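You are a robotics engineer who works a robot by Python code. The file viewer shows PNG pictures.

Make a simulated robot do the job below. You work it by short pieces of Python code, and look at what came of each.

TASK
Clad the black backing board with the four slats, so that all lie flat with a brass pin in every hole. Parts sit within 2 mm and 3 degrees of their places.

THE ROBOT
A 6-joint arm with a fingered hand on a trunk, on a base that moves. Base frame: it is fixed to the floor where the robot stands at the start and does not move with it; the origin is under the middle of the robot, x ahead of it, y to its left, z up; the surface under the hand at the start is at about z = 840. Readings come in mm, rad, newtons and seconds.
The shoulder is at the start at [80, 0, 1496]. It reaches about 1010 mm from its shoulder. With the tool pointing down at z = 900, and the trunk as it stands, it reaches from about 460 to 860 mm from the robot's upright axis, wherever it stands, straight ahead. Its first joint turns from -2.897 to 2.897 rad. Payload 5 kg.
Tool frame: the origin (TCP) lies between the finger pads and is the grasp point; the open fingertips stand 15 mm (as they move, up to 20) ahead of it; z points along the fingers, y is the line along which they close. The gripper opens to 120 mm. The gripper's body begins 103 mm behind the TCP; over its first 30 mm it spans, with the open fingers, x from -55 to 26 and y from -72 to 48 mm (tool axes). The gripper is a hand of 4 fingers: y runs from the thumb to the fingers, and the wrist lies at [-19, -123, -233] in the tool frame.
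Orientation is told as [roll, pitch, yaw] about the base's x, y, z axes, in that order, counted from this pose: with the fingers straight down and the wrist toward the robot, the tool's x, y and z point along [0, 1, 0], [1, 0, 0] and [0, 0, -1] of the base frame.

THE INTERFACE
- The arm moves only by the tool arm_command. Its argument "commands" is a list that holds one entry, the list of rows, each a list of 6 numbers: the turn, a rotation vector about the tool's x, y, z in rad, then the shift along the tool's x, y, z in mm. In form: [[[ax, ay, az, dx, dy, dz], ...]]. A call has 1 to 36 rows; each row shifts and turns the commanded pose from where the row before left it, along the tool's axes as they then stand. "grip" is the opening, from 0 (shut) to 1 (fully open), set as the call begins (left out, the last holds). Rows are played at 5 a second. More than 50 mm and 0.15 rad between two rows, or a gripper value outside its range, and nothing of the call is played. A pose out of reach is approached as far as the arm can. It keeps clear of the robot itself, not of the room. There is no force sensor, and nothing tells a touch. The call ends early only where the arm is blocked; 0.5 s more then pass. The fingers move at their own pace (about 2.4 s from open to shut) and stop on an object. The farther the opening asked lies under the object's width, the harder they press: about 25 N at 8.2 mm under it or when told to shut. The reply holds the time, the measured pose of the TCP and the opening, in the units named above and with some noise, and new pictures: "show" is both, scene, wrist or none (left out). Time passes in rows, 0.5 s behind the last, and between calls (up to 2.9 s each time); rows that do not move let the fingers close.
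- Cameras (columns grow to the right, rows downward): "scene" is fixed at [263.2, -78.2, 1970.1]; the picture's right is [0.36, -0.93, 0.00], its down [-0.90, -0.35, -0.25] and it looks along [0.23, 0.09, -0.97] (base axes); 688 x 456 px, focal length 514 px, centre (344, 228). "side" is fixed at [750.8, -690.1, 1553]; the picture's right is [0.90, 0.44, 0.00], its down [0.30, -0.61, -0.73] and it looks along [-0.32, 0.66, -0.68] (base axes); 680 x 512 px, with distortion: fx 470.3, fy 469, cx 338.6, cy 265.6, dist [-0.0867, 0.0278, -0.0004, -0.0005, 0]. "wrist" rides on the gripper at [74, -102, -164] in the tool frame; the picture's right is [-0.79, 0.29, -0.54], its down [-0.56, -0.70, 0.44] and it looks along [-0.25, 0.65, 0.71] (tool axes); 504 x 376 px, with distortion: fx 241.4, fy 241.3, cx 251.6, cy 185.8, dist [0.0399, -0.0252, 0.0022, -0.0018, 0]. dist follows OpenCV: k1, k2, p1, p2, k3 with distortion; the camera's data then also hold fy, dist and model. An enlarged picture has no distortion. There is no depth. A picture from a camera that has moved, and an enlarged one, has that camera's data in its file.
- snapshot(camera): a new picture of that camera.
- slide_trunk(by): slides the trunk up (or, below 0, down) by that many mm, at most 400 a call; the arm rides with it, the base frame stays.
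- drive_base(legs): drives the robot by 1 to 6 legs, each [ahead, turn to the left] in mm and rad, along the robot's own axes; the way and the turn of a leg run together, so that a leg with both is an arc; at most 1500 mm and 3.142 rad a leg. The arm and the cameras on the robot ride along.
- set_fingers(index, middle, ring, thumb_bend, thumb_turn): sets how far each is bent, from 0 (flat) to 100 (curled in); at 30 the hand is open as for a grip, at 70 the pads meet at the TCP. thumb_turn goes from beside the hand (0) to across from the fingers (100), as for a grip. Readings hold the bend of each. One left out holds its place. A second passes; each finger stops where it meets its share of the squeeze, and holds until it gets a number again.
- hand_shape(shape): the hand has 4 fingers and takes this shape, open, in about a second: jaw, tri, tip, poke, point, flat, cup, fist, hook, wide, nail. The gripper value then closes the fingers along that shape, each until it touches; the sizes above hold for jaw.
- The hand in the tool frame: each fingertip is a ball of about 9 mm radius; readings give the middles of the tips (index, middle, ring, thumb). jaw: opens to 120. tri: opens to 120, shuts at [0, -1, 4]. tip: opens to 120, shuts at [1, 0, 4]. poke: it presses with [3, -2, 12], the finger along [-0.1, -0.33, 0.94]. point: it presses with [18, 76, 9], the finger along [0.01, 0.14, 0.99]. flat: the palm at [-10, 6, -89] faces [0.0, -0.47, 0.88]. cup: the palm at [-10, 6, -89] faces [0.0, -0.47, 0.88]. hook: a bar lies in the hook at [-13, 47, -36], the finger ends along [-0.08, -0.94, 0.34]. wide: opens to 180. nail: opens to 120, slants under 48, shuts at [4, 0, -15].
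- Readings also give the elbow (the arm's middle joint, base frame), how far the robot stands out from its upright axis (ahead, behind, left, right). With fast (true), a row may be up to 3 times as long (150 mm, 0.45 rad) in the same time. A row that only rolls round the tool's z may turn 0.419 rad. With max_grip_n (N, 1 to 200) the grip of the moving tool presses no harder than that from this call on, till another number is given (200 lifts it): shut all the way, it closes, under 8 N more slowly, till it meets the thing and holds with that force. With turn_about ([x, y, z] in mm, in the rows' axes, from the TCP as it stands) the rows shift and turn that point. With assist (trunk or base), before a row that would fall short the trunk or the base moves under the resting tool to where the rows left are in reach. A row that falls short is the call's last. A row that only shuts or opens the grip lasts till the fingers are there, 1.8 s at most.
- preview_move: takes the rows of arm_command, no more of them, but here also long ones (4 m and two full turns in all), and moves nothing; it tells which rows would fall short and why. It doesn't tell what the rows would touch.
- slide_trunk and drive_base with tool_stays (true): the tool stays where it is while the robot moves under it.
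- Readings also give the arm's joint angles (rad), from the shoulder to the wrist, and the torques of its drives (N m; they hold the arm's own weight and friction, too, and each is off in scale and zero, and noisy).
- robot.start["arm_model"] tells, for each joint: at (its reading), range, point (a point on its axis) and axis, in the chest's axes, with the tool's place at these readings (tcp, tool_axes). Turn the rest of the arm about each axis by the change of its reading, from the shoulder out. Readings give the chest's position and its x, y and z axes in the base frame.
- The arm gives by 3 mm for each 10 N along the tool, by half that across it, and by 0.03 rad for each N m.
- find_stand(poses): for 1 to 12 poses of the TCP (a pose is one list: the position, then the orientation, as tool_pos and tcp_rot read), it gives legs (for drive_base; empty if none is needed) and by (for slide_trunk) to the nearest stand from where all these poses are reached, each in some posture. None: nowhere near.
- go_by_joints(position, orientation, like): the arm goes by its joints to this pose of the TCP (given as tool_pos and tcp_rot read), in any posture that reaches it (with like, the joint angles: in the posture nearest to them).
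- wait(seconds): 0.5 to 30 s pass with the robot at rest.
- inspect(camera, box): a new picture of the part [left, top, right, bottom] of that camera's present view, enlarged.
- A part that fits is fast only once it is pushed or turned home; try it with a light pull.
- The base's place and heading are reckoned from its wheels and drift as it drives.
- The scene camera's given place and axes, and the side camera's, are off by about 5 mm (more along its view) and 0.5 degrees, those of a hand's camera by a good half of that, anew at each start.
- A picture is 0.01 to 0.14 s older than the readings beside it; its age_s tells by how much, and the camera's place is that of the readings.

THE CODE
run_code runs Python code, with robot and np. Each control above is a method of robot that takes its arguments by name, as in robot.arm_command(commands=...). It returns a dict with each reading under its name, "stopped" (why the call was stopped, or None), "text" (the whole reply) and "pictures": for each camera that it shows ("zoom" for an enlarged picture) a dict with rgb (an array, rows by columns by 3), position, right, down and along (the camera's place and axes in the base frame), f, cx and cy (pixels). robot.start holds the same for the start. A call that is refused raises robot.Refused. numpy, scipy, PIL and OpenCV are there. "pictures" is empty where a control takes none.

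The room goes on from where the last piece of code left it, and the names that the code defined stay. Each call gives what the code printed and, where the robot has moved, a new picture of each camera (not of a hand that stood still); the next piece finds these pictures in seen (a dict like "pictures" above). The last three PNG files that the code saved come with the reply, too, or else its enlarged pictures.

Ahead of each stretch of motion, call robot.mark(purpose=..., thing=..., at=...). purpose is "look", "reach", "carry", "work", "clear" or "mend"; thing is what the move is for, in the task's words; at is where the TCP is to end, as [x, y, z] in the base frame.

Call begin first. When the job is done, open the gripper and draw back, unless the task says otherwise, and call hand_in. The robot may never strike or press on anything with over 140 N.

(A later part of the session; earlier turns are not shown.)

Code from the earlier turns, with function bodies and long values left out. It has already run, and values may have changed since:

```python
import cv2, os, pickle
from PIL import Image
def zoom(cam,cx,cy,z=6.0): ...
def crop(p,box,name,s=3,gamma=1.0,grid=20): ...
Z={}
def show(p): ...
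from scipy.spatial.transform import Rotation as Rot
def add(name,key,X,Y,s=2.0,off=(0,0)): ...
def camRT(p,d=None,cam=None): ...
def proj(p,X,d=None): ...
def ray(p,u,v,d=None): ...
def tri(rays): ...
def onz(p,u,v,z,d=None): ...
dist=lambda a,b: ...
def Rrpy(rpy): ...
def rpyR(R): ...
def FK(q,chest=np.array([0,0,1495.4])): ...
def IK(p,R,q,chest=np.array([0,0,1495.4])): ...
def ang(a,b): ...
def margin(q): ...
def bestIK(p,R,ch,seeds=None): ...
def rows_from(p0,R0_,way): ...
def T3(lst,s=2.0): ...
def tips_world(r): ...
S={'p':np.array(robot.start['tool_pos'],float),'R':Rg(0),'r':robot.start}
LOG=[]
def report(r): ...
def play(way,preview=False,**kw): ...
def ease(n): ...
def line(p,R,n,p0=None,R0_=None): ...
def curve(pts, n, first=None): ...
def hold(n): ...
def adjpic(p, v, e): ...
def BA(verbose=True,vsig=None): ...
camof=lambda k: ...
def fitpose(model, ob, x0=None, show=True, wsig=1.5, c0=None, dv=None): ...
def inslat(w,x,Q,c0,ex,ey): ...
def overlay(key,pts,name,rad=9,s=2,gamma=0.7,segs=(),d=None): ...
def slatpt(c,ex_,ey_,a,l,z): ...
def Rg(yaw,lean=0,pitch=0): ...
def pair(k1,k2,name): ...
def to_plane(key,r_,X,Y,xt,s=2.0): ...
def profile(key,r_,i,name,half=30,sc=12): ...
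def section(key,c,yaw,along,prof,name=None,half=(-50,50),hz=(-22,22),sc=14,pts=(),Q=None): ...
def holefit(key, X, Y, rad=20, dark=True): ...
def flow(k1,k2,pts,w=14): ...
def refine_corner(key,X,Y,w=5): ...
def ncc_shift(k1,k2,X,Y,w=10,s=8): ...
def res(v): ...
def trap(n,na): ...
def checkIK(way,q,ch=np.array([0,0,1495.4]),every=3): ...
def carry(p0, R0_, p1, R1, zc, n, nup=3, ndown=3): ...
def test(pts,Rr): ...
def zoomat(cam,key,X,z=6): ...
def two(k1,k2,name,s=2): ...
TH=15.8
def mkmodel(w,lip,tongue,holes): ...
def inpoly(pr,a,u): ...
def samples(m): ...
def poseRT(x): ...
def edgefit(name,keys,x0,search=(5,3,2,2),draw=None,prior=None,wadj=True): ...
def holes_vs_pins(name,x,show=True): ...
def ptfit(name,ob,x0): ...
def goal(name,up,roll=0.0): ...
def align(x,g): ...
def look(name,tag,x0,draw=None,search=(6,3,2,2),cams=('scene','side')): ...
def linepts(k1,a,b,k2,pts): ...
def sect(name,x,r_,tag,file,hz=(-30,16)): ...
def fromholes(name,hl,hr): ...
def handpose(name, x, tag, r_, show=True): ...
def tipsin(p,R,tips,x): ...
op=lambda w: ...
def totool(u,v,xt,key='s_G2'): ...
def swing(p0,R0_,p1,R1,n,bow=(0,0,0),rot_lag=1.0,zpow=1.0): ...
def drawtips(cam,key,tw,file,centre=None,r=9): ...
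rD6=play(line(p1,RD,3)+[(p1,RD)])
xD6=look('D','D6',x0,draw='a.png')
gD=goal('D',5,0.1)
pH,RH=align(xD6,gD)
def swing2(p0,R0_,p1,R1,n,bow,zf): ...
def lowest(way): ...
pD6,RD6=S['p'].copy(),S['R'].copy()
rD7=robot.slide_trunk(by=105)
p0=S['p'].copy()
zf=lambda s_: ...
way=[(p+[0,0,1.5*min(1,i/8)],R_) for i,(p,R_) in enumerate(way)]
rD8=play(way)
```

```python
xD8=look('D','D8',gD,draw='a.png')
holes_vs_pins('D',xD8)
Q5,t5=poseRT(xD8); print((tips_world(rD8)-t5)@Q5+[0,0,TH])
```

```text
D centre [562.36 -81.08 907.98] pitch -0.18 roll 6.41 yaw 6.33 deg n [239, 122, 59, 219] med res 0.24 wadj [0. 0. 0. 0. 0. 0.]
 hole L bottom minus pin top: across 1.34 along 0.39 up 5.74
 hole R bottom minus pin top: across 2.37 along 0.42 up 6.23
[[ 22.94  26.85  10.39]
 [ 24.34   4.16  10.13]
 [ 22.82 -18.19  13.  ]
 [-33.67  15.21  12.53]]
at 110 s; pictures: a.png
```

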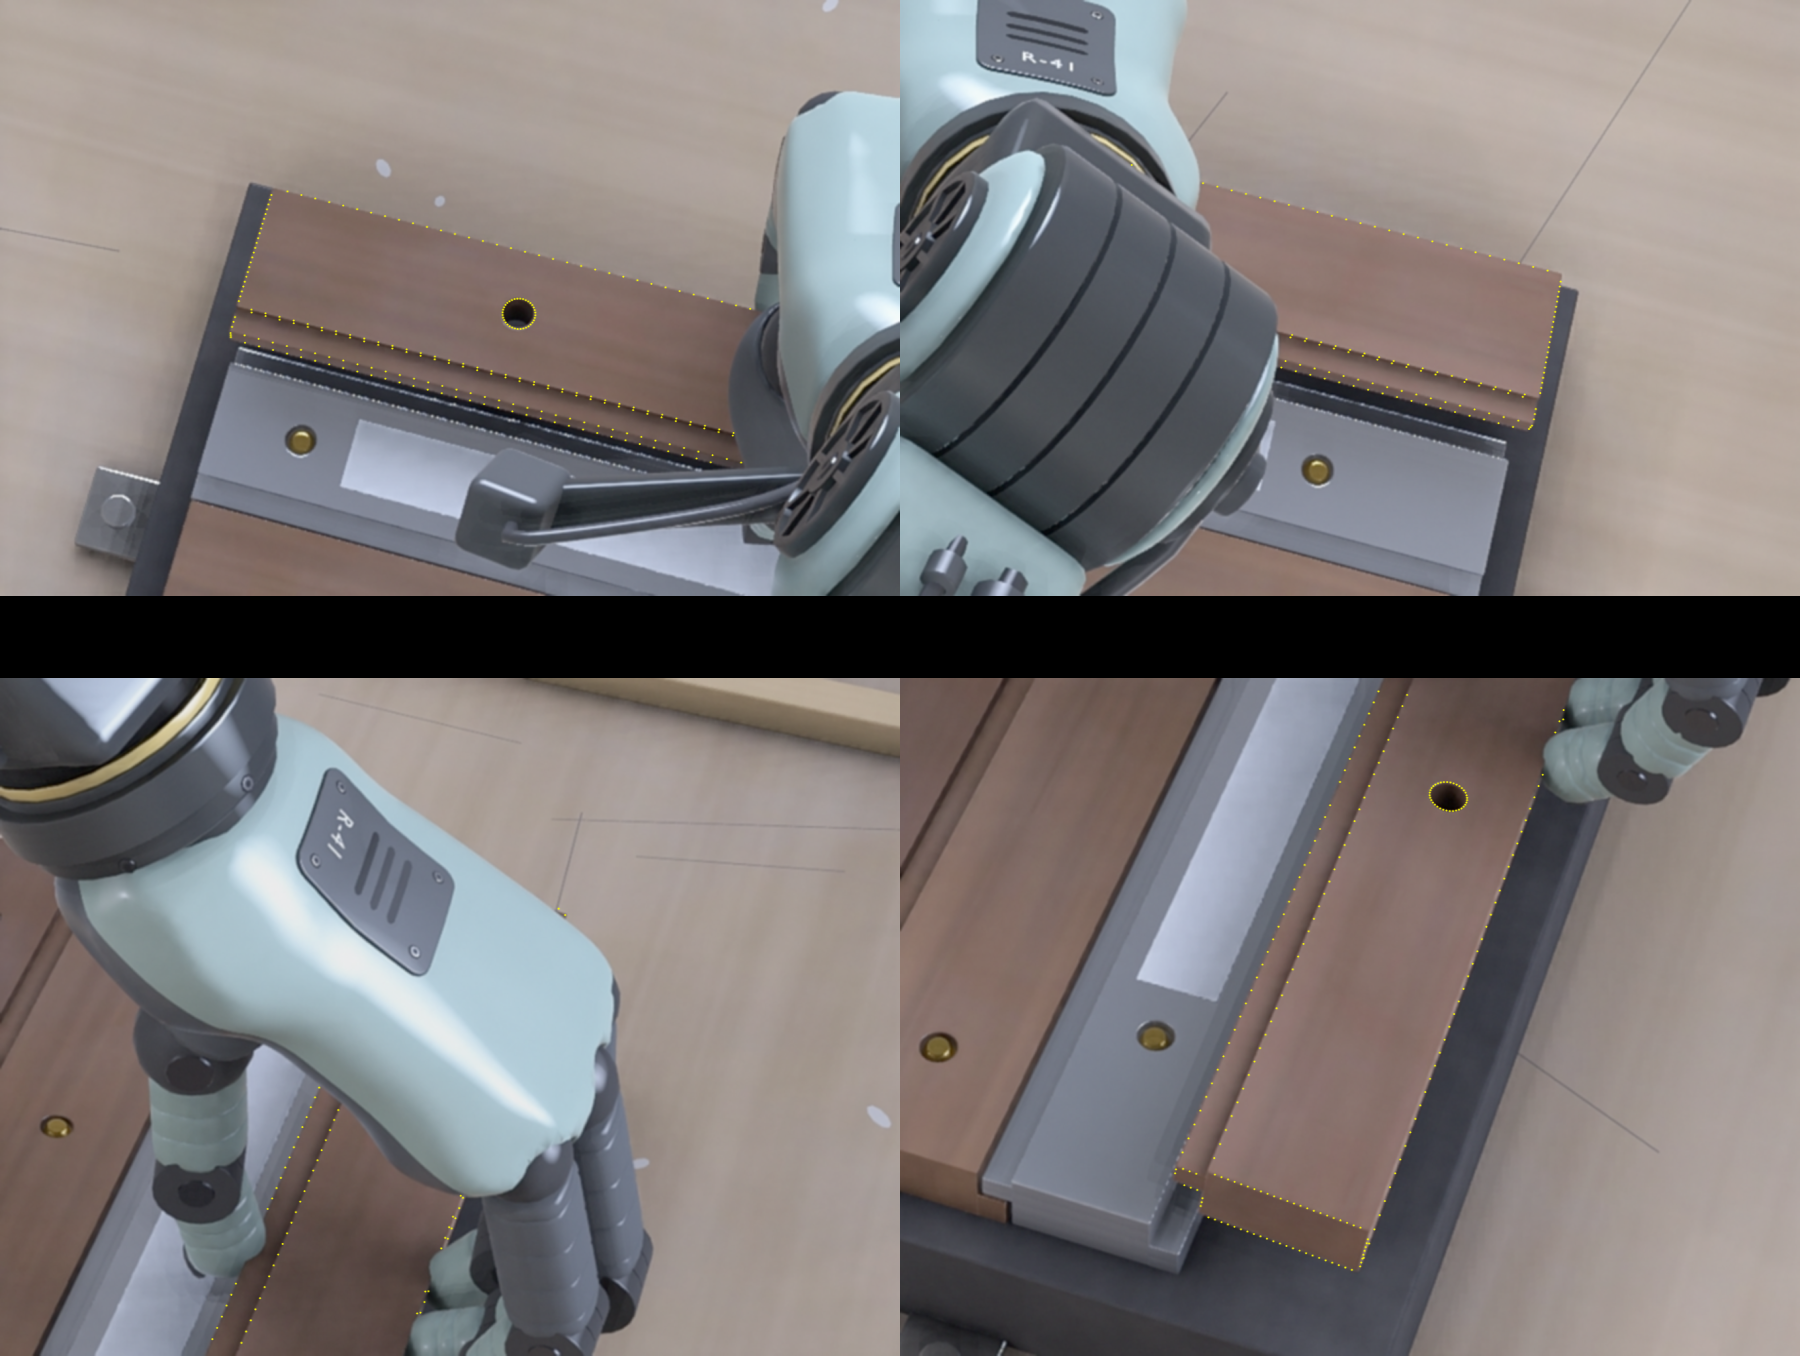

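```python
gD=goal('D',1.8,0.108)
p1,R1=align(xD8,gD); print(p1-S['p'])
rD9=play(line(p1,R1,3)+[(p1,R1)])
xD9=look('D','D9',gD,draw='a.png')
holes_vs_pins('D',xD9); print(tips_world(rD9))
```

```text
[-1.94 -0.65 -4.22]
t 111.1 stopped None pos [555.3, -68.9, 902.6] rot [0.072, 0.096, 0.152] w 38.3
  meas-cmd [ 0.34 -1.83 -3.39] mrad [ 0.52 -4.85 -1.48]
  tips [[7.0, 28.5, 4.6], [-14.6, 27.3, 3.9], [-36.1, 26.1, -0.4], [-0.1, -30.2, 2.7]] bend [57.0, 58.0, 59.0, 57.0, 100.0]
  q [0.3, 0.058, 0.0, 1.787, 0.29, -1.374, -0.414] tau [1.72, 16.62, 3.64, 12.27, 1.17, 0.98, -0.19] chest [0.0, 0.7, 1494.8] base [-5.1, -1.6, 0.006]
D centre [560.98 -83.22 904.26] pitch -0.04 roll 5.70 yaw 5.30 deg n [239, 125, 64, 241] med res 0.25 wadj [0. 0. 0. 0. 0. 0.]
 hole L bottom minus pin top: across 1.65 along -1.54 up 2.23
 hole R bottom minus pin top: across 0.17 along -1.50 up 2.39
[[ 581.85  -57.44  895.8 ]
 [ 583.86  -78.97  895.07]
 [ 586.23 -100.62  897.91]
 [ 525.32  -73.4   902.81]]
at 111 s; pictures: scene, wrist, side, a.png
```

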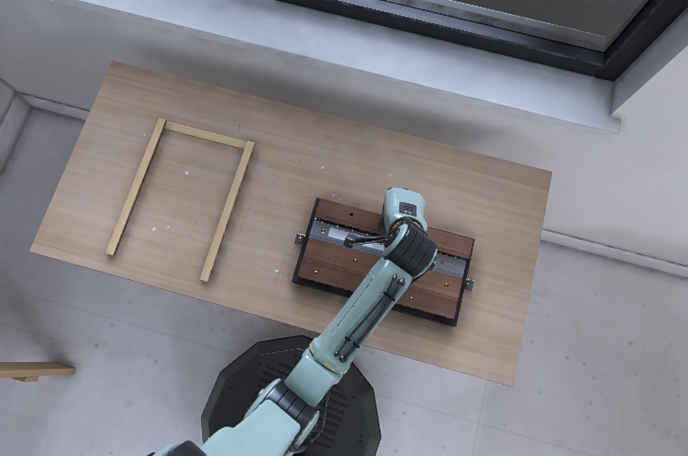

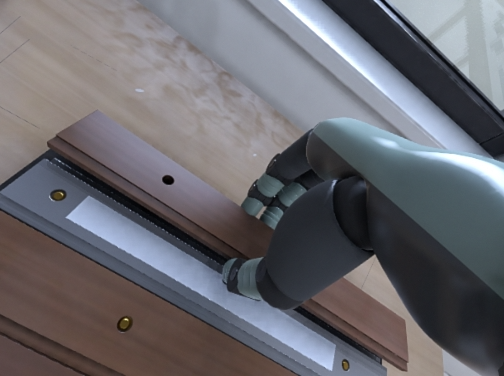

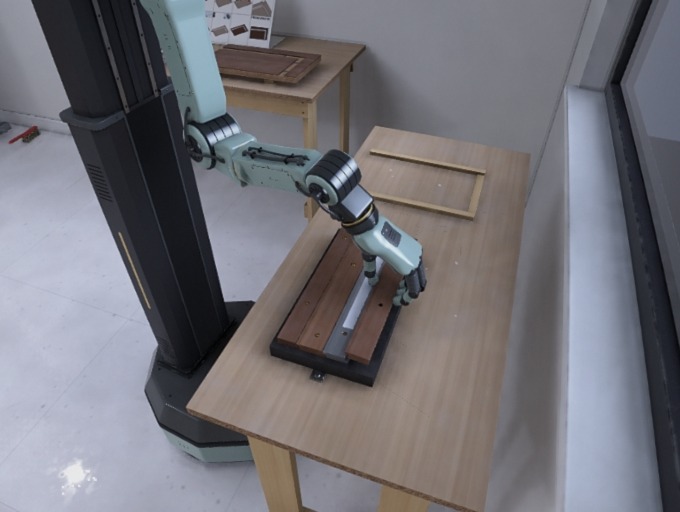

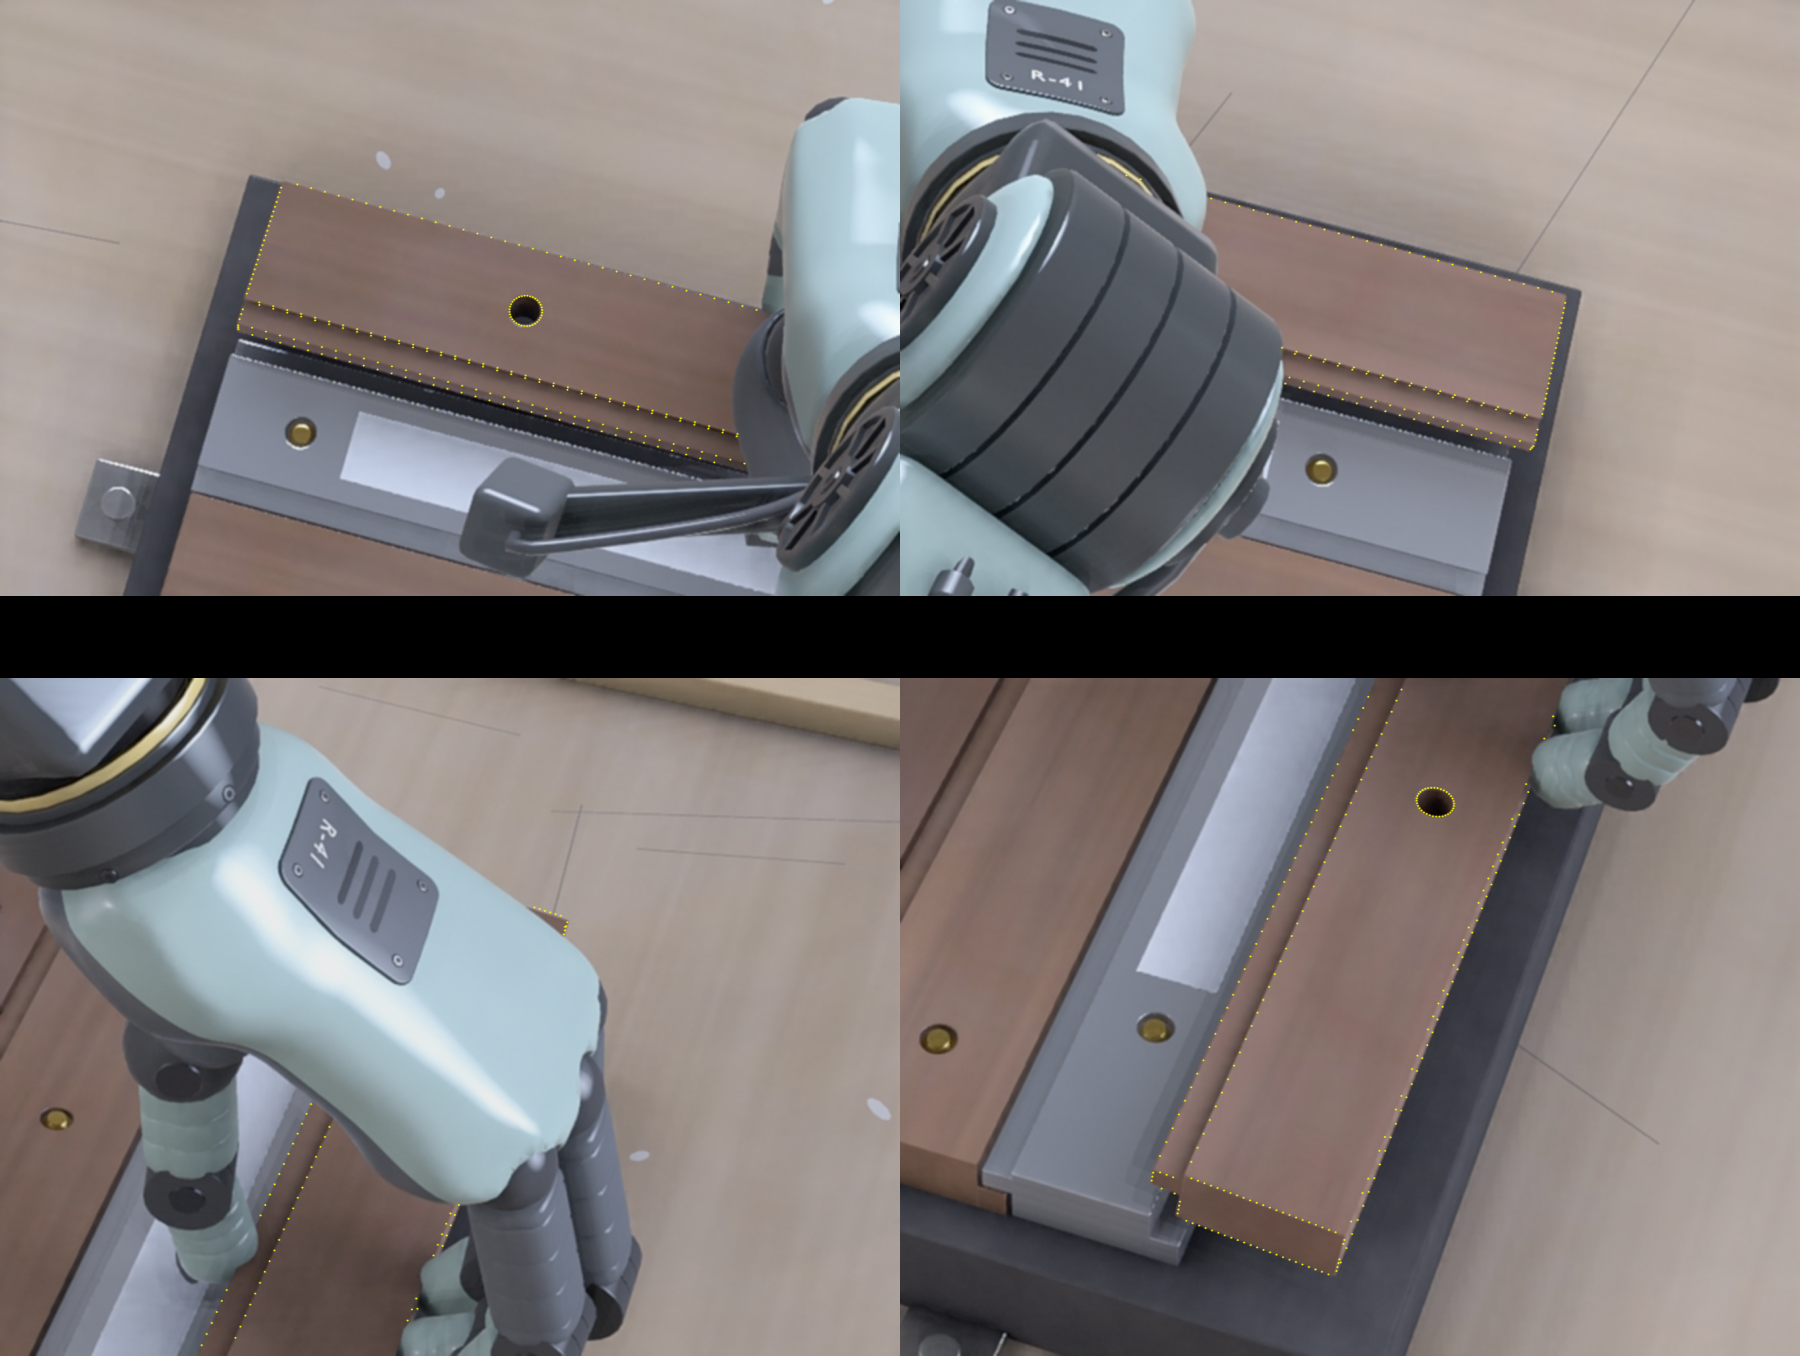

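```python
gD=goal('D',0.2,0.1)
p1,R1=align(xD9,gD); print(p1-S['p'])
dp=p1-S['p']; p1=S['p']+dp*[0.85,0.85,1]
R1=S['R']@Rot.from_rotvec(0.75*Rot.from_matrix(S['R'].T@R1).as_rotvec()).as_matrix()
mid=p1.copy(); mid[2]=S['p'][2]-0.7
rD10=play([(mid,R1),(p1,R1),(p1,R1)])
xD10=look('D','D10',gD,draw='a.png')
holes_vs_pins('D',xD10); print(tips_world(rD10))
```

```text
[-0.95  1.38 -2.11]
t 111.8 stopped None pos [554.2, -66.9, 901.2] rot [0.072, 0.099, 0.16] w 38.3
  meas-cmd [ 0.05 -1.01 -2.67] mrad [-0.45 -2.39 -1.41]
  tips [[7.0, 28.5, 4.6], [-14.6, 27.3, 3.9], [-36.1, 26.1, -0.4], [-0.1, -30.2, 2.7]] bend [57.0, 58.0, 59.0, 57.0, 100.0]
  q [0.3, 0.056, 0.0, 1.784, 0.293, -1.372, -0.422] tau [0.55, 16.48, 2.79, 12.44, 0.97, 1.07, -0.08] chest [0.0, 0.7, 1494.8] base [-5.1, -1.6, 0.006]
D centre [560.1  -81.87 902.38] pitch -0.01 roll 5.60 yaw 5.78 deg n [240, 123, 60, 229] med res 0.24 wadj [0. 0. 0. 0. 0. 0.]
 hole L bottom minus pin top: across 0.14 along -0.10 up 0.39
 hole R bottom minus pin top: across -0.17 along -0.08 up 0.48
[[580.63 -55.23 894.32]
 [582.81 -76.75 893.59]
 [585.37 -98.37 896.43]
 [524.25 -71.64 901.5 ]]
at 112 s; pictures: scene, wrist, side, a.png
```

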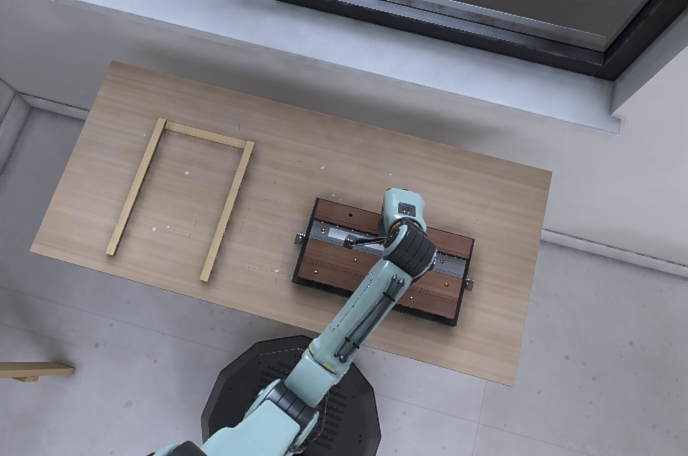

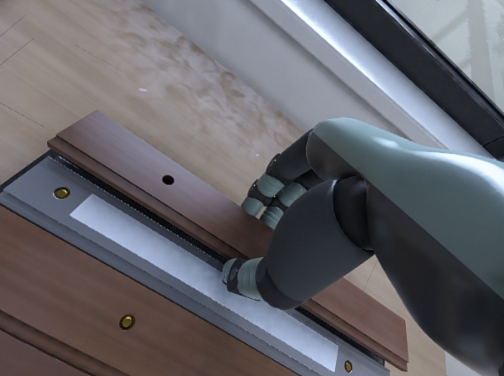

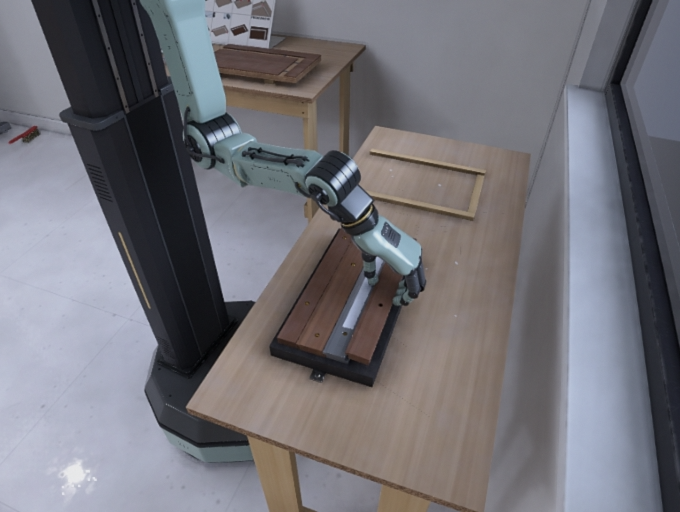

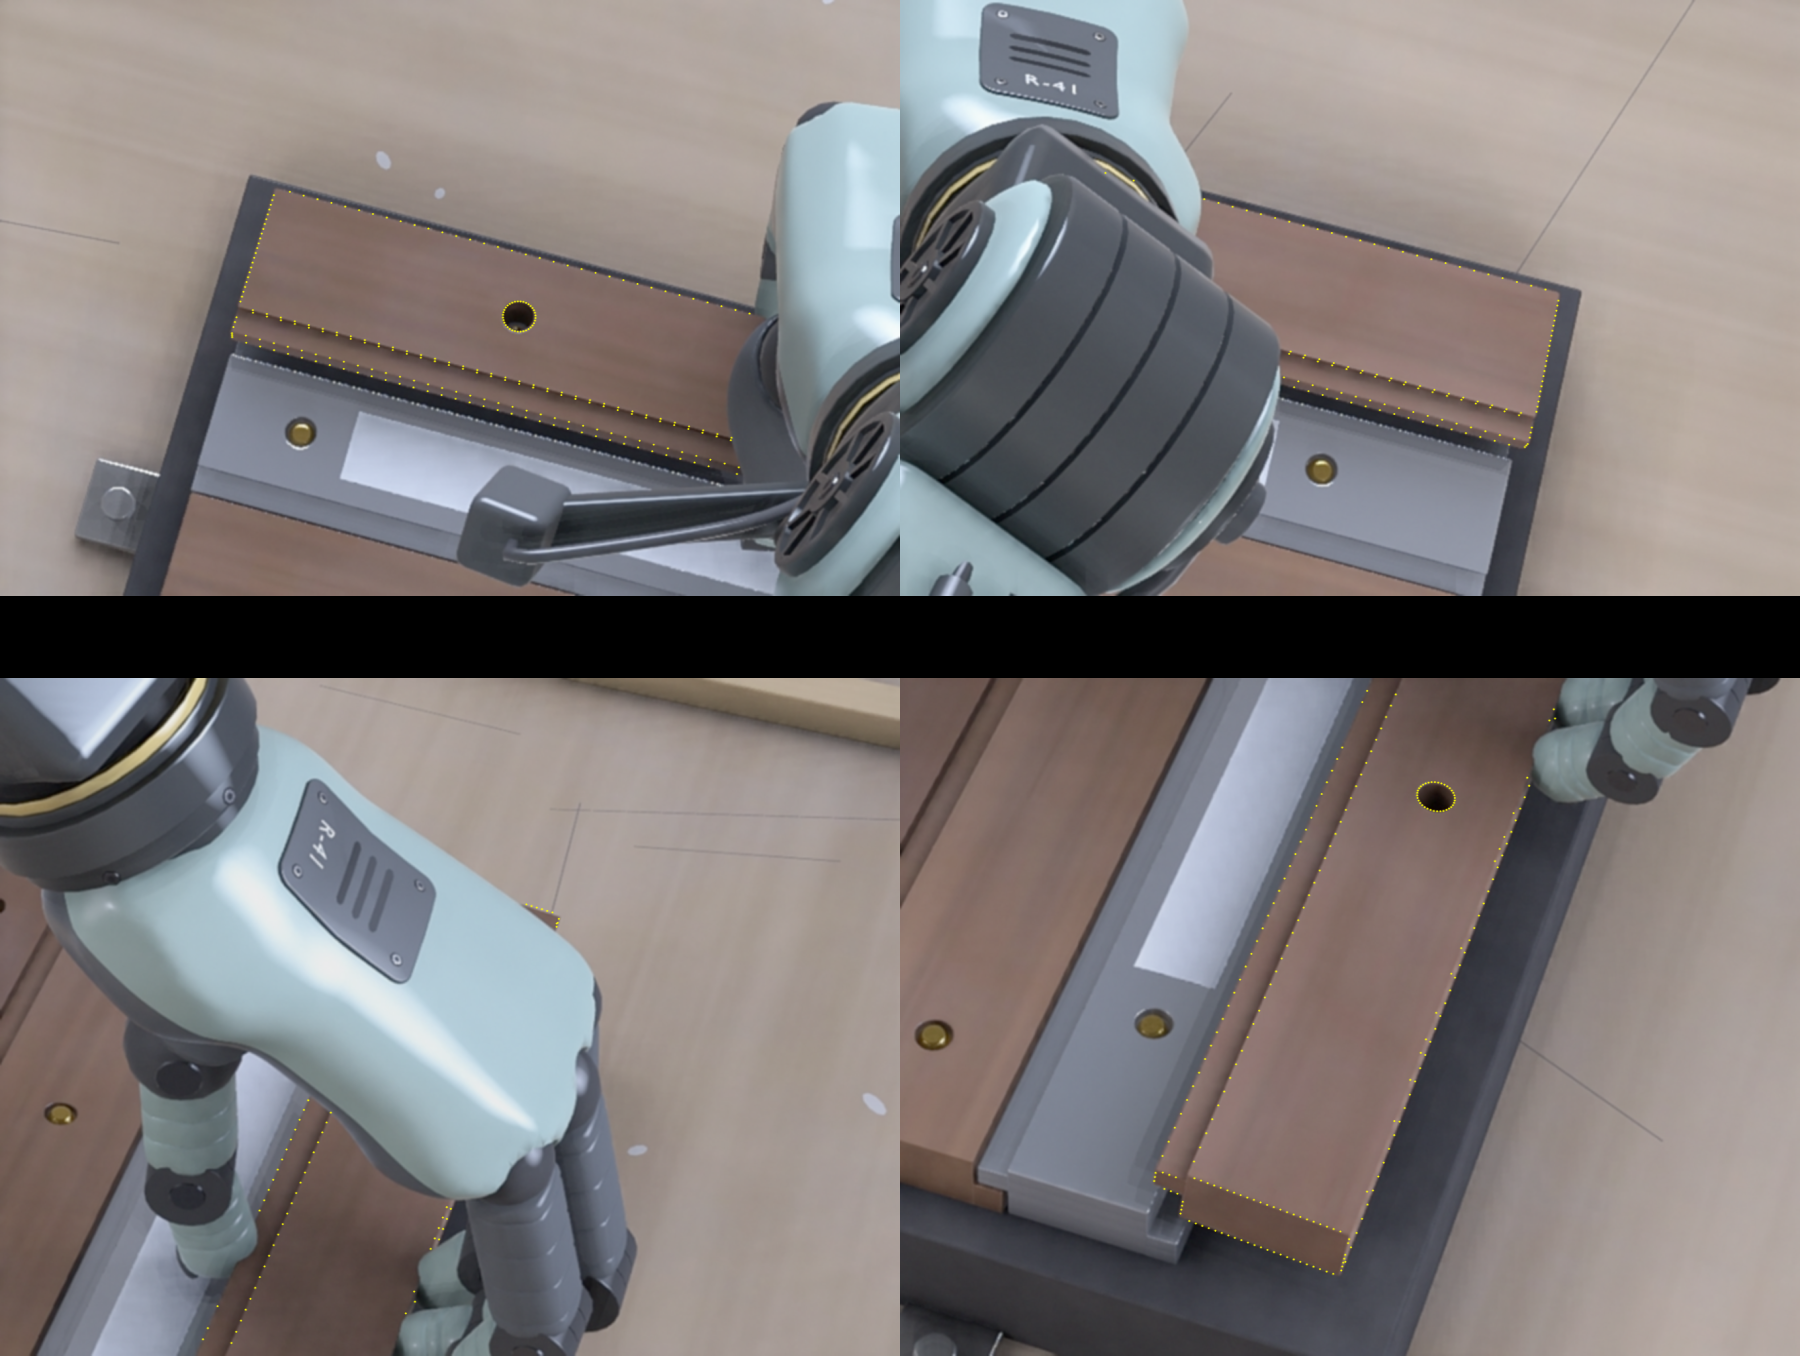

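```python
p1=S['p']+[0,0,-4.3]
rD11=play(line(p1,S['R'],2)+[(p1,S['R'])])
xD11=look('D','D11',goal('D',-3.6,0.1),draw='a.png')
holes_vs_pins('D',xD11); print(tips_world(rD11))
```

```text
t 112.6 stopped None pos [555.1, -66.0, 898.0] rot [0.072, 0.099, 0.16] w 38.3
  meas-cmd [ 0.95 -0.11 -1.57] mrad [-0.45 -2.39 -1.41]
  tips [[7.0, 28.5, 4.6], [-14.6, 27.3, 3.9], [-36.1, 26.1, -0.4], [-0.1, -30.2, 2.7]] bend [57.0, 58.0, 59.0, 57.0, 100.0]
  q [0.3, 0.054, 0.0, 1.773, 0.295, -1.361, -0.426] tau [1.57, 15.85, 2.64, 12.31, 1.02, 1.0, -0.22] chest [0.0, 0.7, 1494.8] base [-5.1, -1.6, 0.006]
D centre [560.26 -81.63 897.9 ] pitch 0.01 roll 5.58 yaw 5.78 deg n [240, 123, 63, 220] med res 0.24 wadj [0. 0. 0. 0. 0. 0.]
 hole L bottom minus pin top: across 0.33 along 0.12 up -4.06
 hole R bottom minus pin top: across 0.03 along 0.15 up -4.02
[[581.53 -54.33 891.12]
 [583.71 -75.85 890.39]
 [586.27 -97.47 893.23]
 [525.15 -70.74 898.3 ]]
at 113 s; pictures: scene, wrist, side, a.png
```

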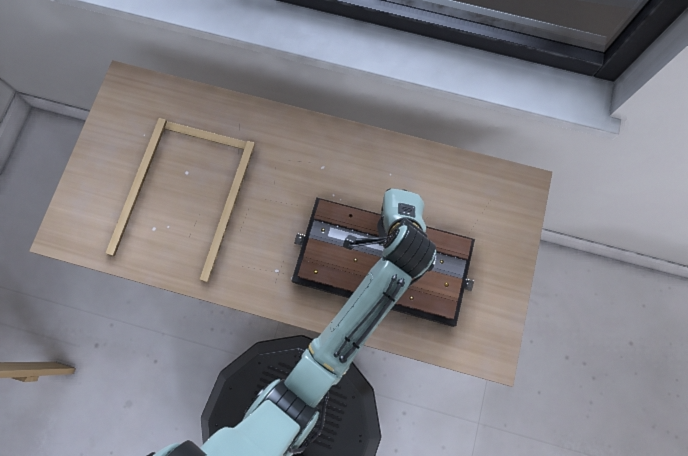

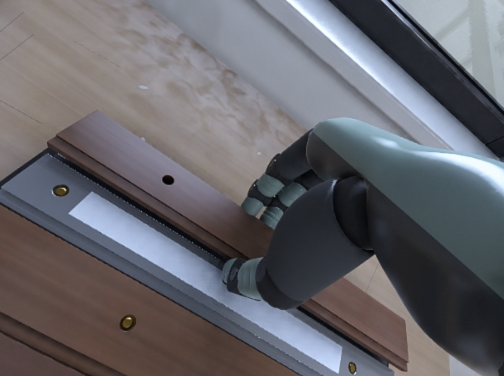

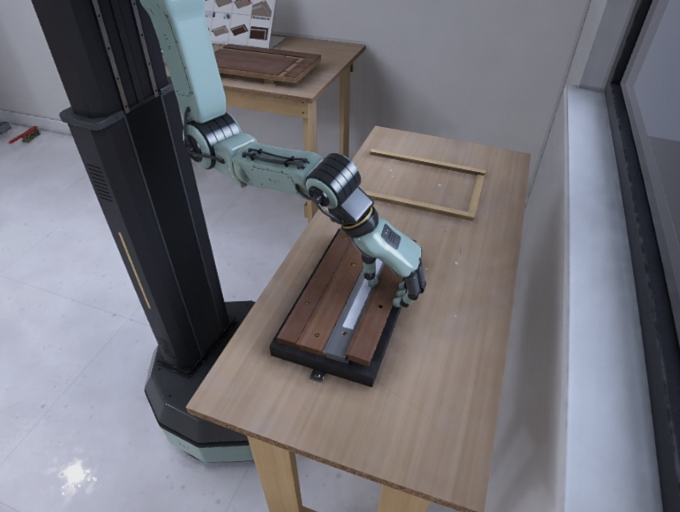

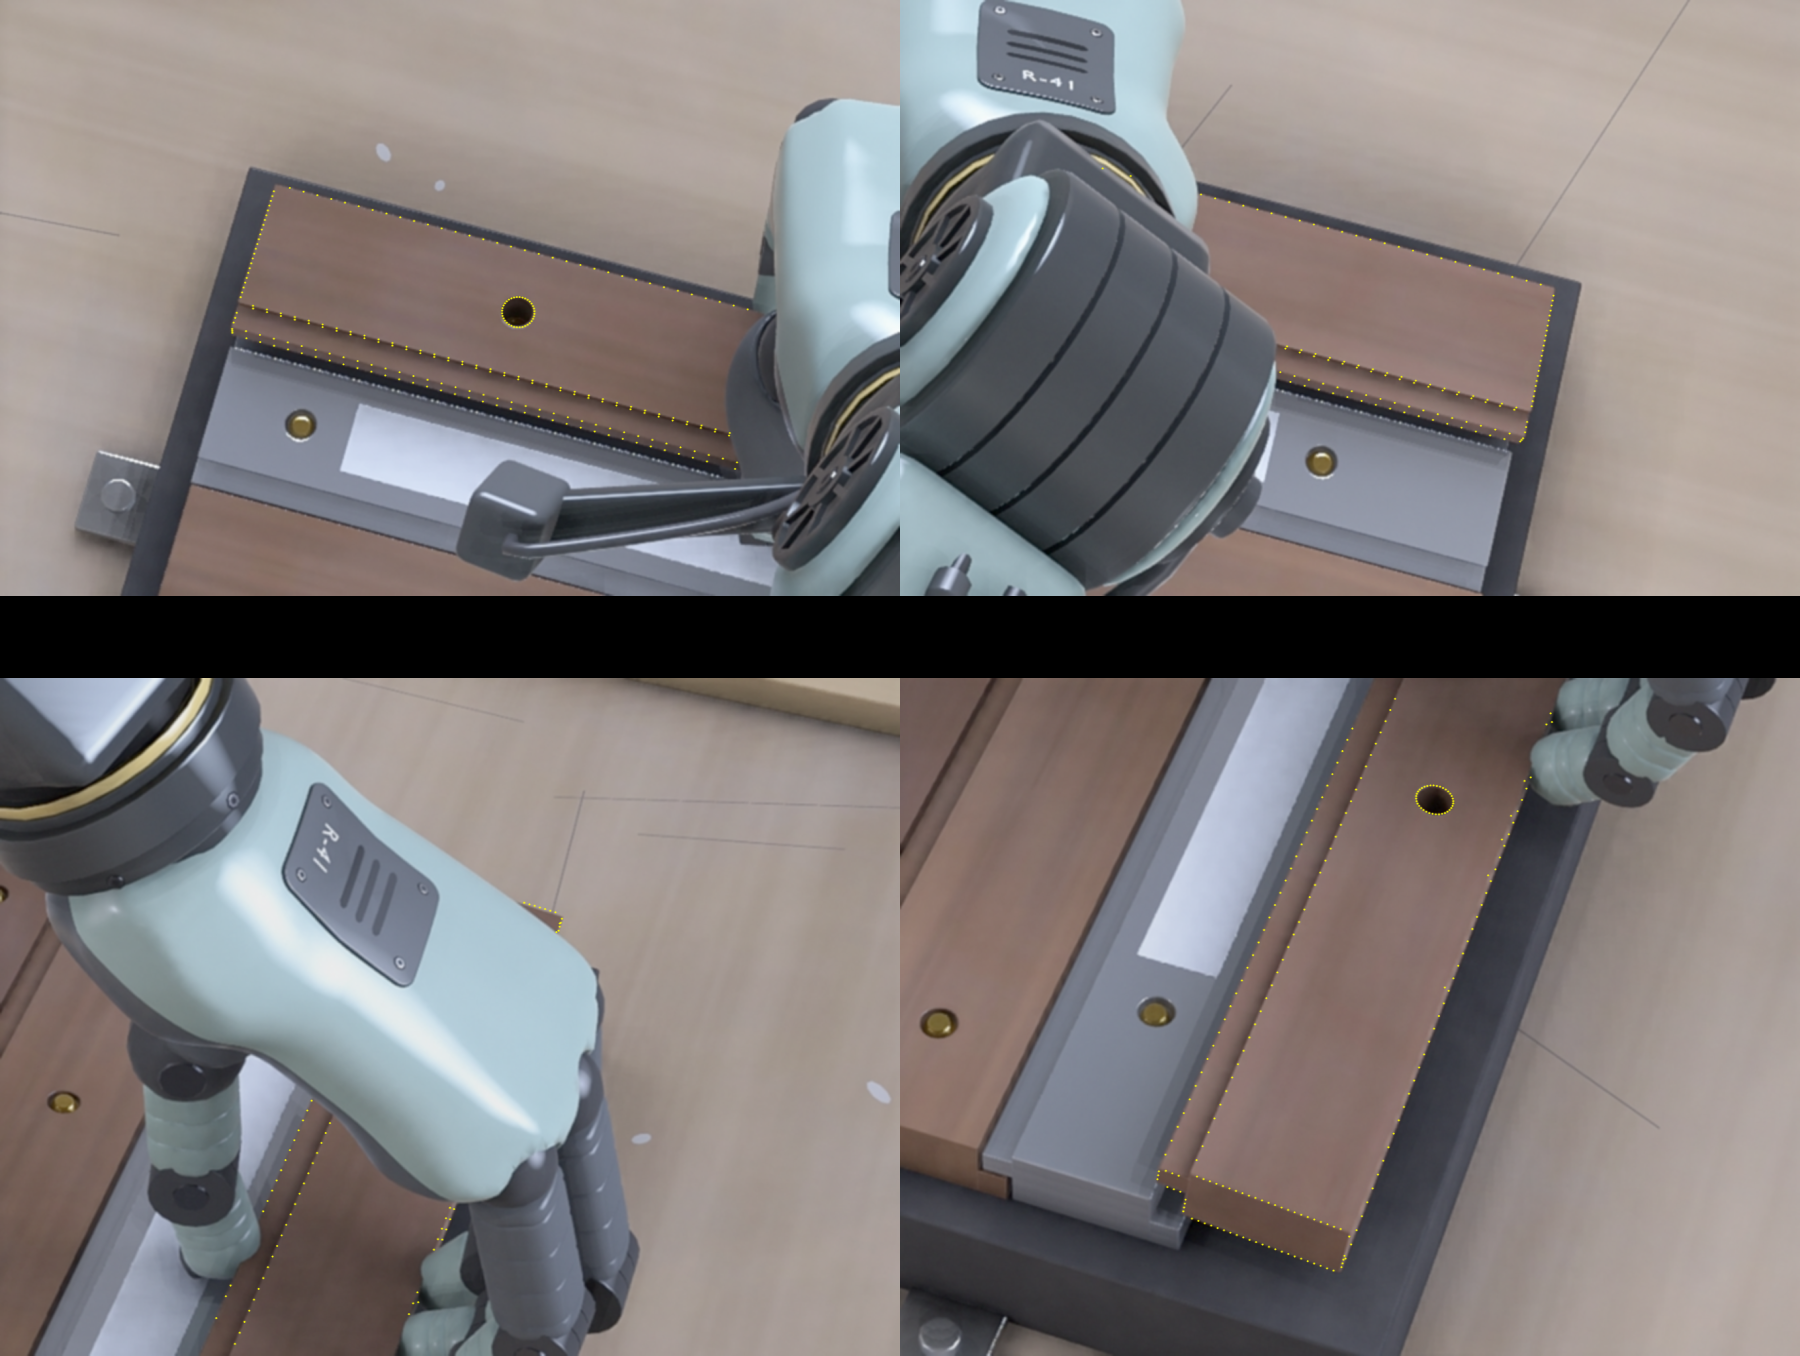

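```python
pU=S['p']+[0,0,24]
robot.mark(purpose='clear',thing='last slat (brown, at the right)',at=[float(v) for v in np.round(pU,0)])
rD12=play(hold(3)+line(pU,S['R'],3),grip=0.55)
xD12=look('D','D12',goal('D',-15.9,0),draw='a.png')
holes_vs_pins('D',xD12)
```

```text
t 115.4 stopped None pos [553.8, -67.0, 923.6] rot [0.073, 0.1, 0.159] w 64.9
  meas-cmd [-0.35 -1.11  0.03] mrad [ 0.37 -1.25 -2.51]
  tips [[7.5, 42.1, 5.1], [-15.1, 41.5, 4.8], [-34.9, 41.7, 0.7], [-0.7, -42.7, 2.7]] bend [48.0, 49.0, 48.0, 48.0, 100.0]
  q [0.3, 0.061, 0.0, 1.84, 0.29, -1.428, -0.405] tau [1.04, 16.44, 2.95, 11.79, 0.81, 0.74, -0.13] chest [-0.1, 0.7, 1494.8] base [-5.1, -1.6, 0.006]
D centre [558.76 -81.86 886.37] pitch 0.06 roll -0.61 yaw 5.77 deg n [189, 82, 69, 182] med res 0.25 wadj [0. 0. 0. 0. 0. 0.]
 hole L bottom minus pin top: across 0.53 along 0.06 up -15.57
 hole R bottom minus pin top: across 0.20 along 0.09 up -15.67
at 115 s; pictures: scene, wrist, side, a.png
```

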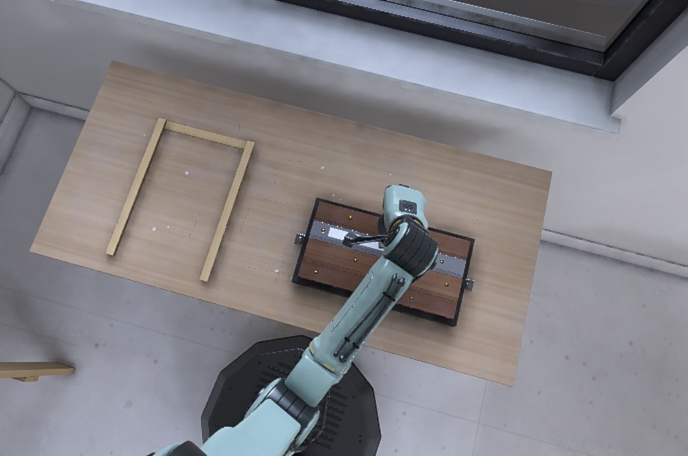

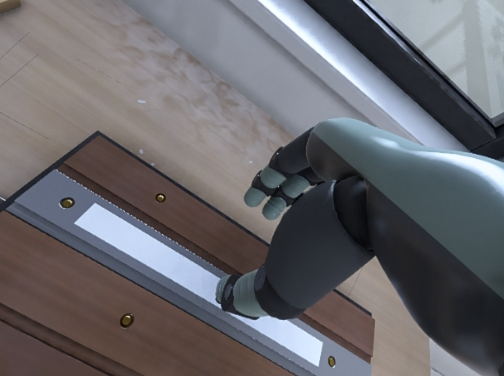

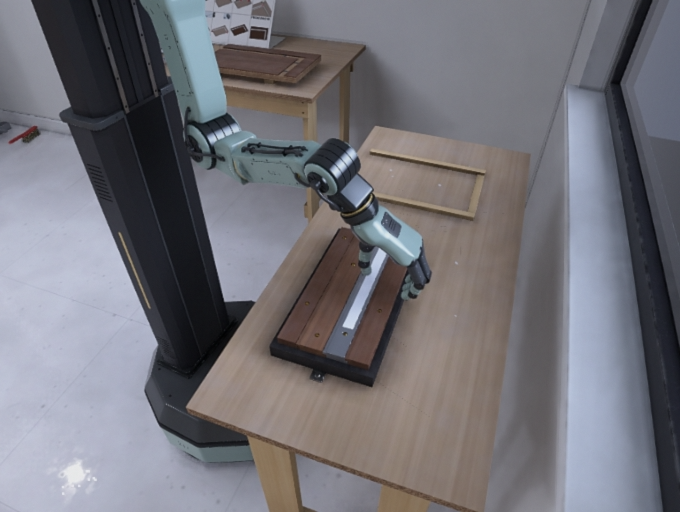

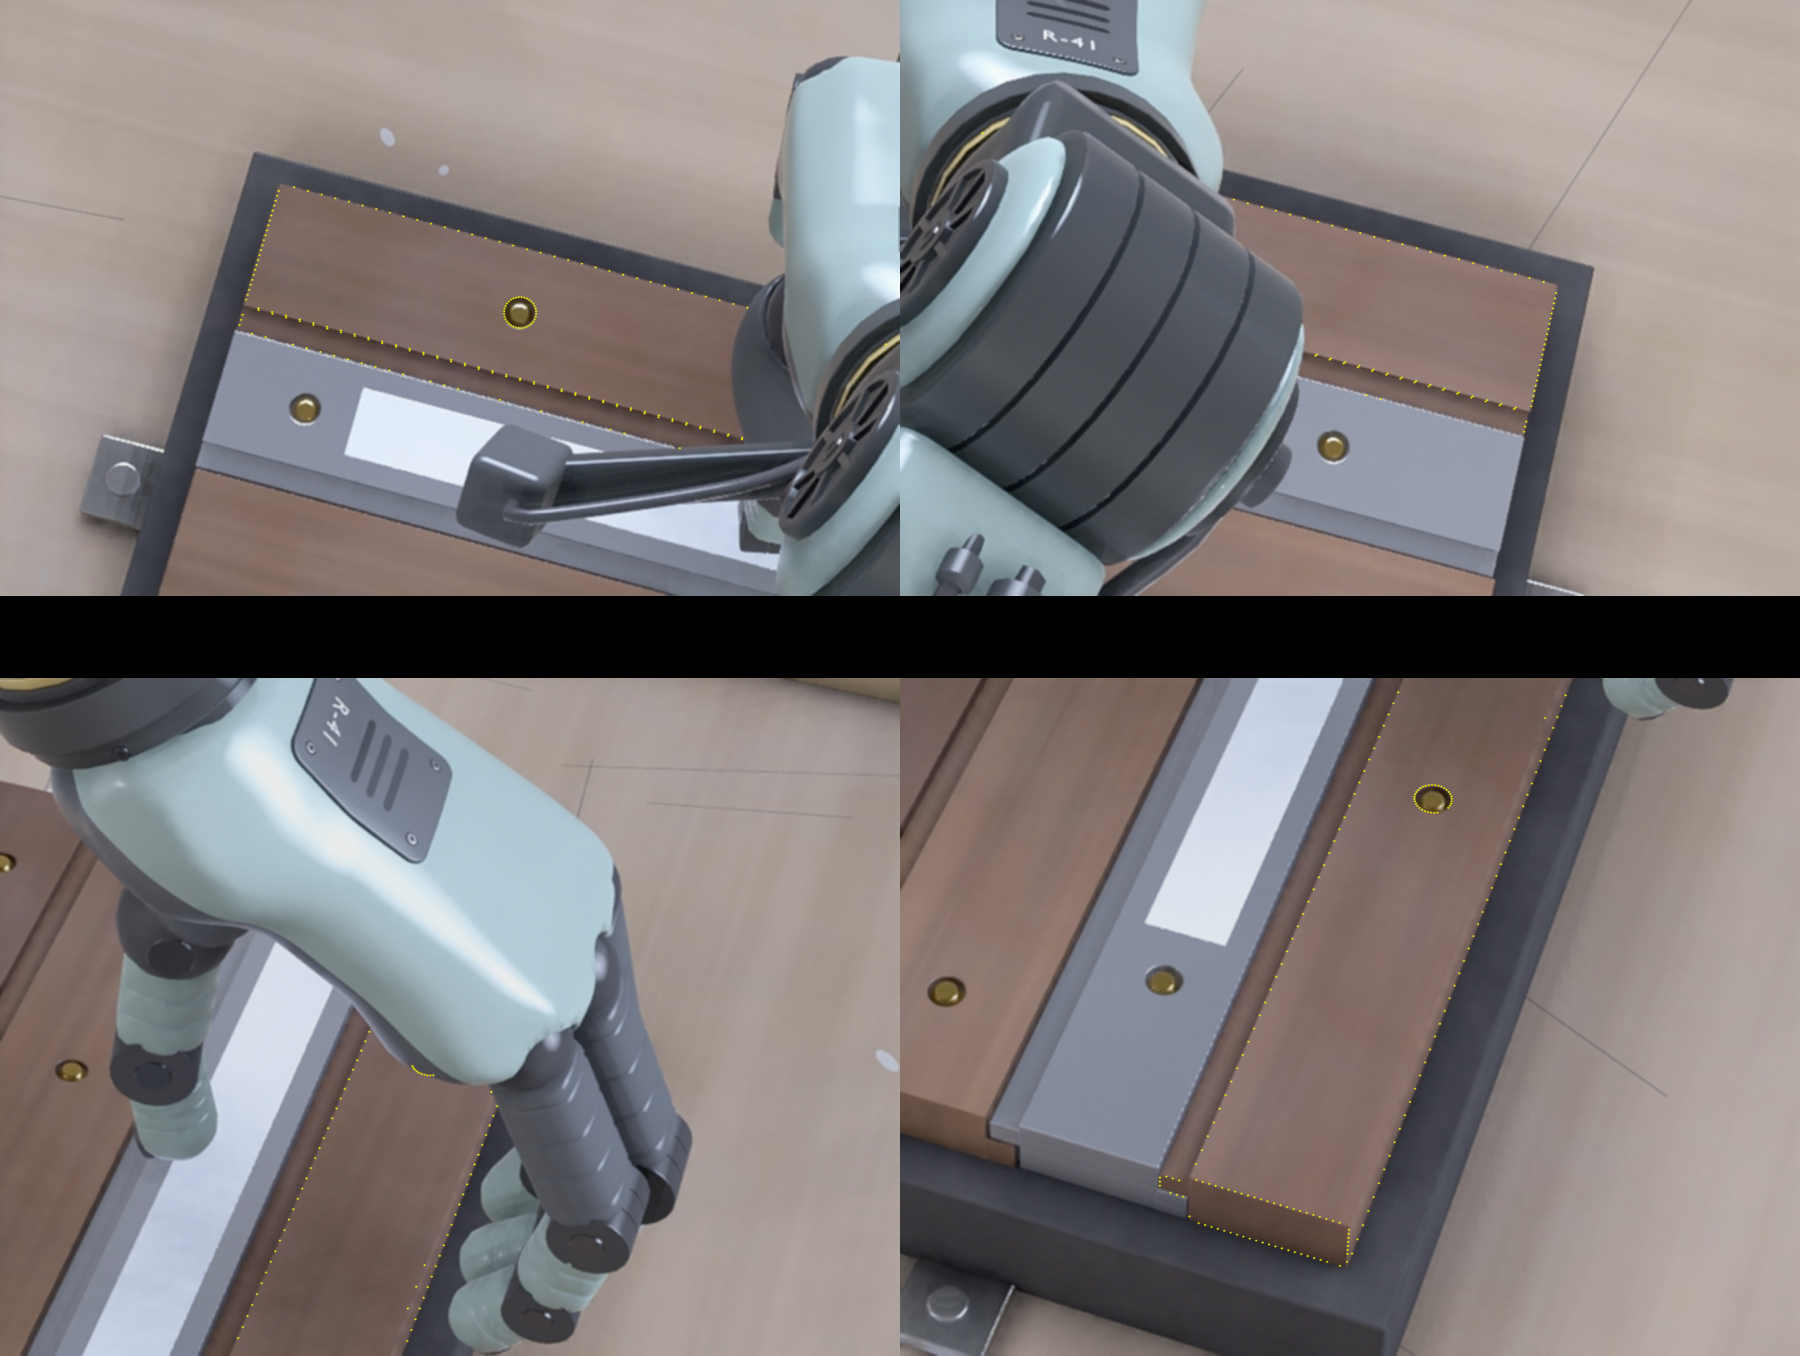

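```python
pE=np.array([550,230,1040.]); RE=Rg(0.15,0.05,0.0)
p0=S['p'].copy(); ss=trap(11,3.5); rv=Rot.from_matrix(S['R'].T@RE).as_rotvec(); way=[]
for s_ in ss:
    p=p0+(pE-p0)*s_**1.25; p[2]=p0[2]+(pE[2]-p0[2])*(1-(1-s_)**2)
    way.append((p,S['R']@Rot.from_rotvec(rv*s_).as_matrix()))
r=play(way,preview=True)
if 'every row is in reach' in r['text']:
    robot.mark(purpose='clear',thing='the clad backing board',at=[550,230,1040])
    rE=play(way,grip=1.0)
```

```text
11 rows, max 0.011258532652677514 44.12832075201484
every row is in reach
fingertips at the last pose, as now bent (base frame): [[590.0, 244.0, 1031.0], [593.0, 221.0, 1032.0], [597.0, 202.0, 1035.0], [507.0, 224.0, 1038.0]]
t 118.0 stopped None pos [548.6, 230.1, 1037.8] rot [-0.002, 0.056, 0.147] w 114.1
  meas-cmd [-1.4  0.1 -2.2] mrad [-2.86  5.64 -2.89]
  tips [[7.9, 67.1, 4.6], [-13.8, 69.6, 5.3], [-34.6, 68.9, 0.5], [-0.4, -69.7, 2.3]] bend [30.0, 30.0, 30.0, 33.0, 97.0]
  q [-0.492, 0.199, 0.0, 2.019, -0.19, -1.653, 0.274] tau [2.22, 18.02, 3.1, 11.4, 0.0, 1.28, -0.14] chest [-0.4, 0.3, 1495.8] base [-5.1, -1.6, 0.006]
at 118 s; pictures: scene, wrist, side
```

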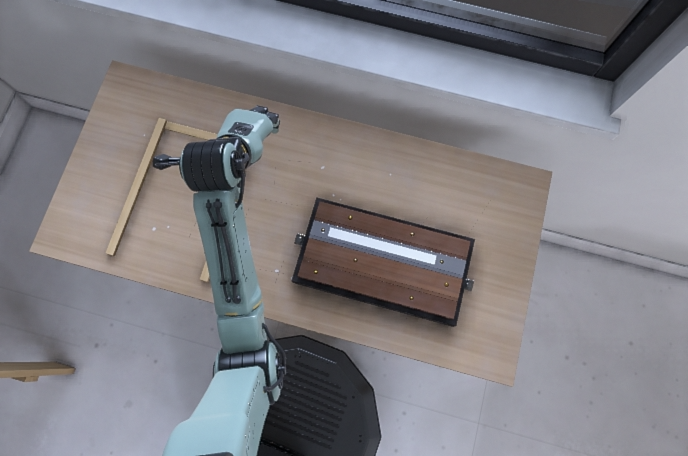

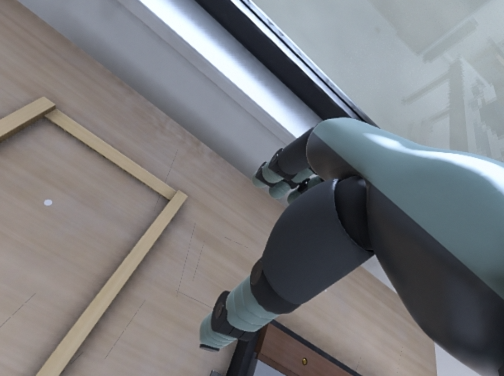

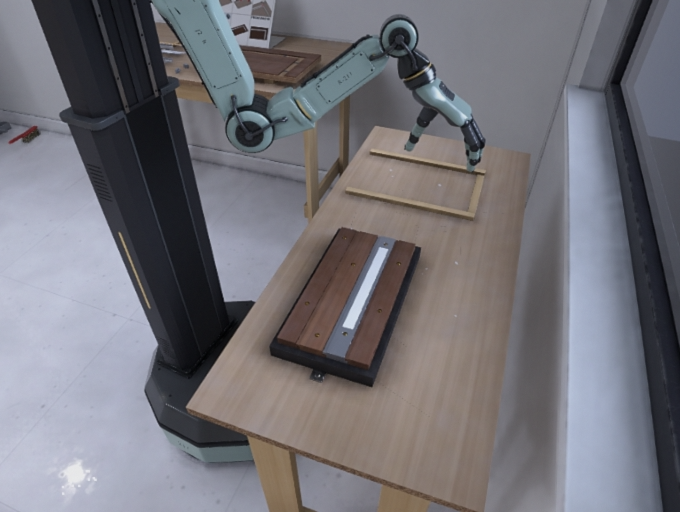

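```python
for n in 'ABGD':
    g=goal(n,-15.9,0); x=look(n,n+'F',g); holes_vs_pins(n,x); print('   off place',np.round(x[:3]-g[:3],2),'deg',np.round(np.degrees(x[3:]-g[3:]),2))
c=np.array([493,-88,886.])
zoomat('scene','cF',c,3.2); zoomat('side','sF',c,3); zoomat('side','sFe',np.array([510,-255,878.]),6)
for k,f in (('cF','a.png'),('sF','b.png'),('sFe','c.png')):
    Image.fromarray(cv2.resize(Z[k]['rgb'],None,fx=2,fy=2,interpolation=cv2.INTER_CUBIC)).save(f)
```

```text
A centre [424.1  -95.94 886.2 ] pitch 0.05 roll 1.19 yaw 5.83 deg n [209, 205, 153, 169] med res 0.26 wadj [0. 0. 0. 0. 0. 0.]
 hole L bottom minus pin top: across -0.06 along -0.46 up -15.68
 hole R bottom minus pin top: across -0.20 along -0.04 up -15.82
   off place [ 0.21 -0.25  0.12] deg [ 0.05  1.19 -0.04]
B centre [470.94 -91.33 886.19] pitch 0.02 roll 0.11 yaw 5.90 deg n [292, 274, 211, 237] med res 0.34 wadj [0. 0. 0. 0. 0. 0.]
 hole L bottom minus pin top: across -0.03 along -0.42 up -15.78
 hole R bottom minus pin top: across 0.11 along -0.18 up -15.78
   off place [ 0.07 -0.3   0.14] deg [0.02 0.11 0.04]
G centre [516.46 -86.16 886.39] pitch 0.00 roll 0.38 yaw 5.86 deg n [291, 262, 240, 238] med res 0.41 wadj [0. 0. 0. 0. 0. 0.]
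 hole L bottom minus pin top: across 0.14 along -0.07 up -15.61
 hole R bottom minus pin top: across 0.21 along 0.27 up -15.59
   off place [0.27 0.13 0.3 ] deg [0.   0.38 0.02]
D centre [558.79 -81.85 886.28] pitch -0.01 roll -0.42 yaw 5.77 deg n [214, 202, 162, 181] med res 0.25 wadj [0. 0. 0. 0. 0. 0.]
 hole L bottom minus pin top: across 0.51 along 0.05 up -15.79
 hole R bottom minus pin top: across 0.18 along 0.08 up -15.70
   off place [0.17 0.08 0.16] deg [-0.01 -0.42 -0.13]
at 118 s; pictures: a.png, b.png, c.png
```

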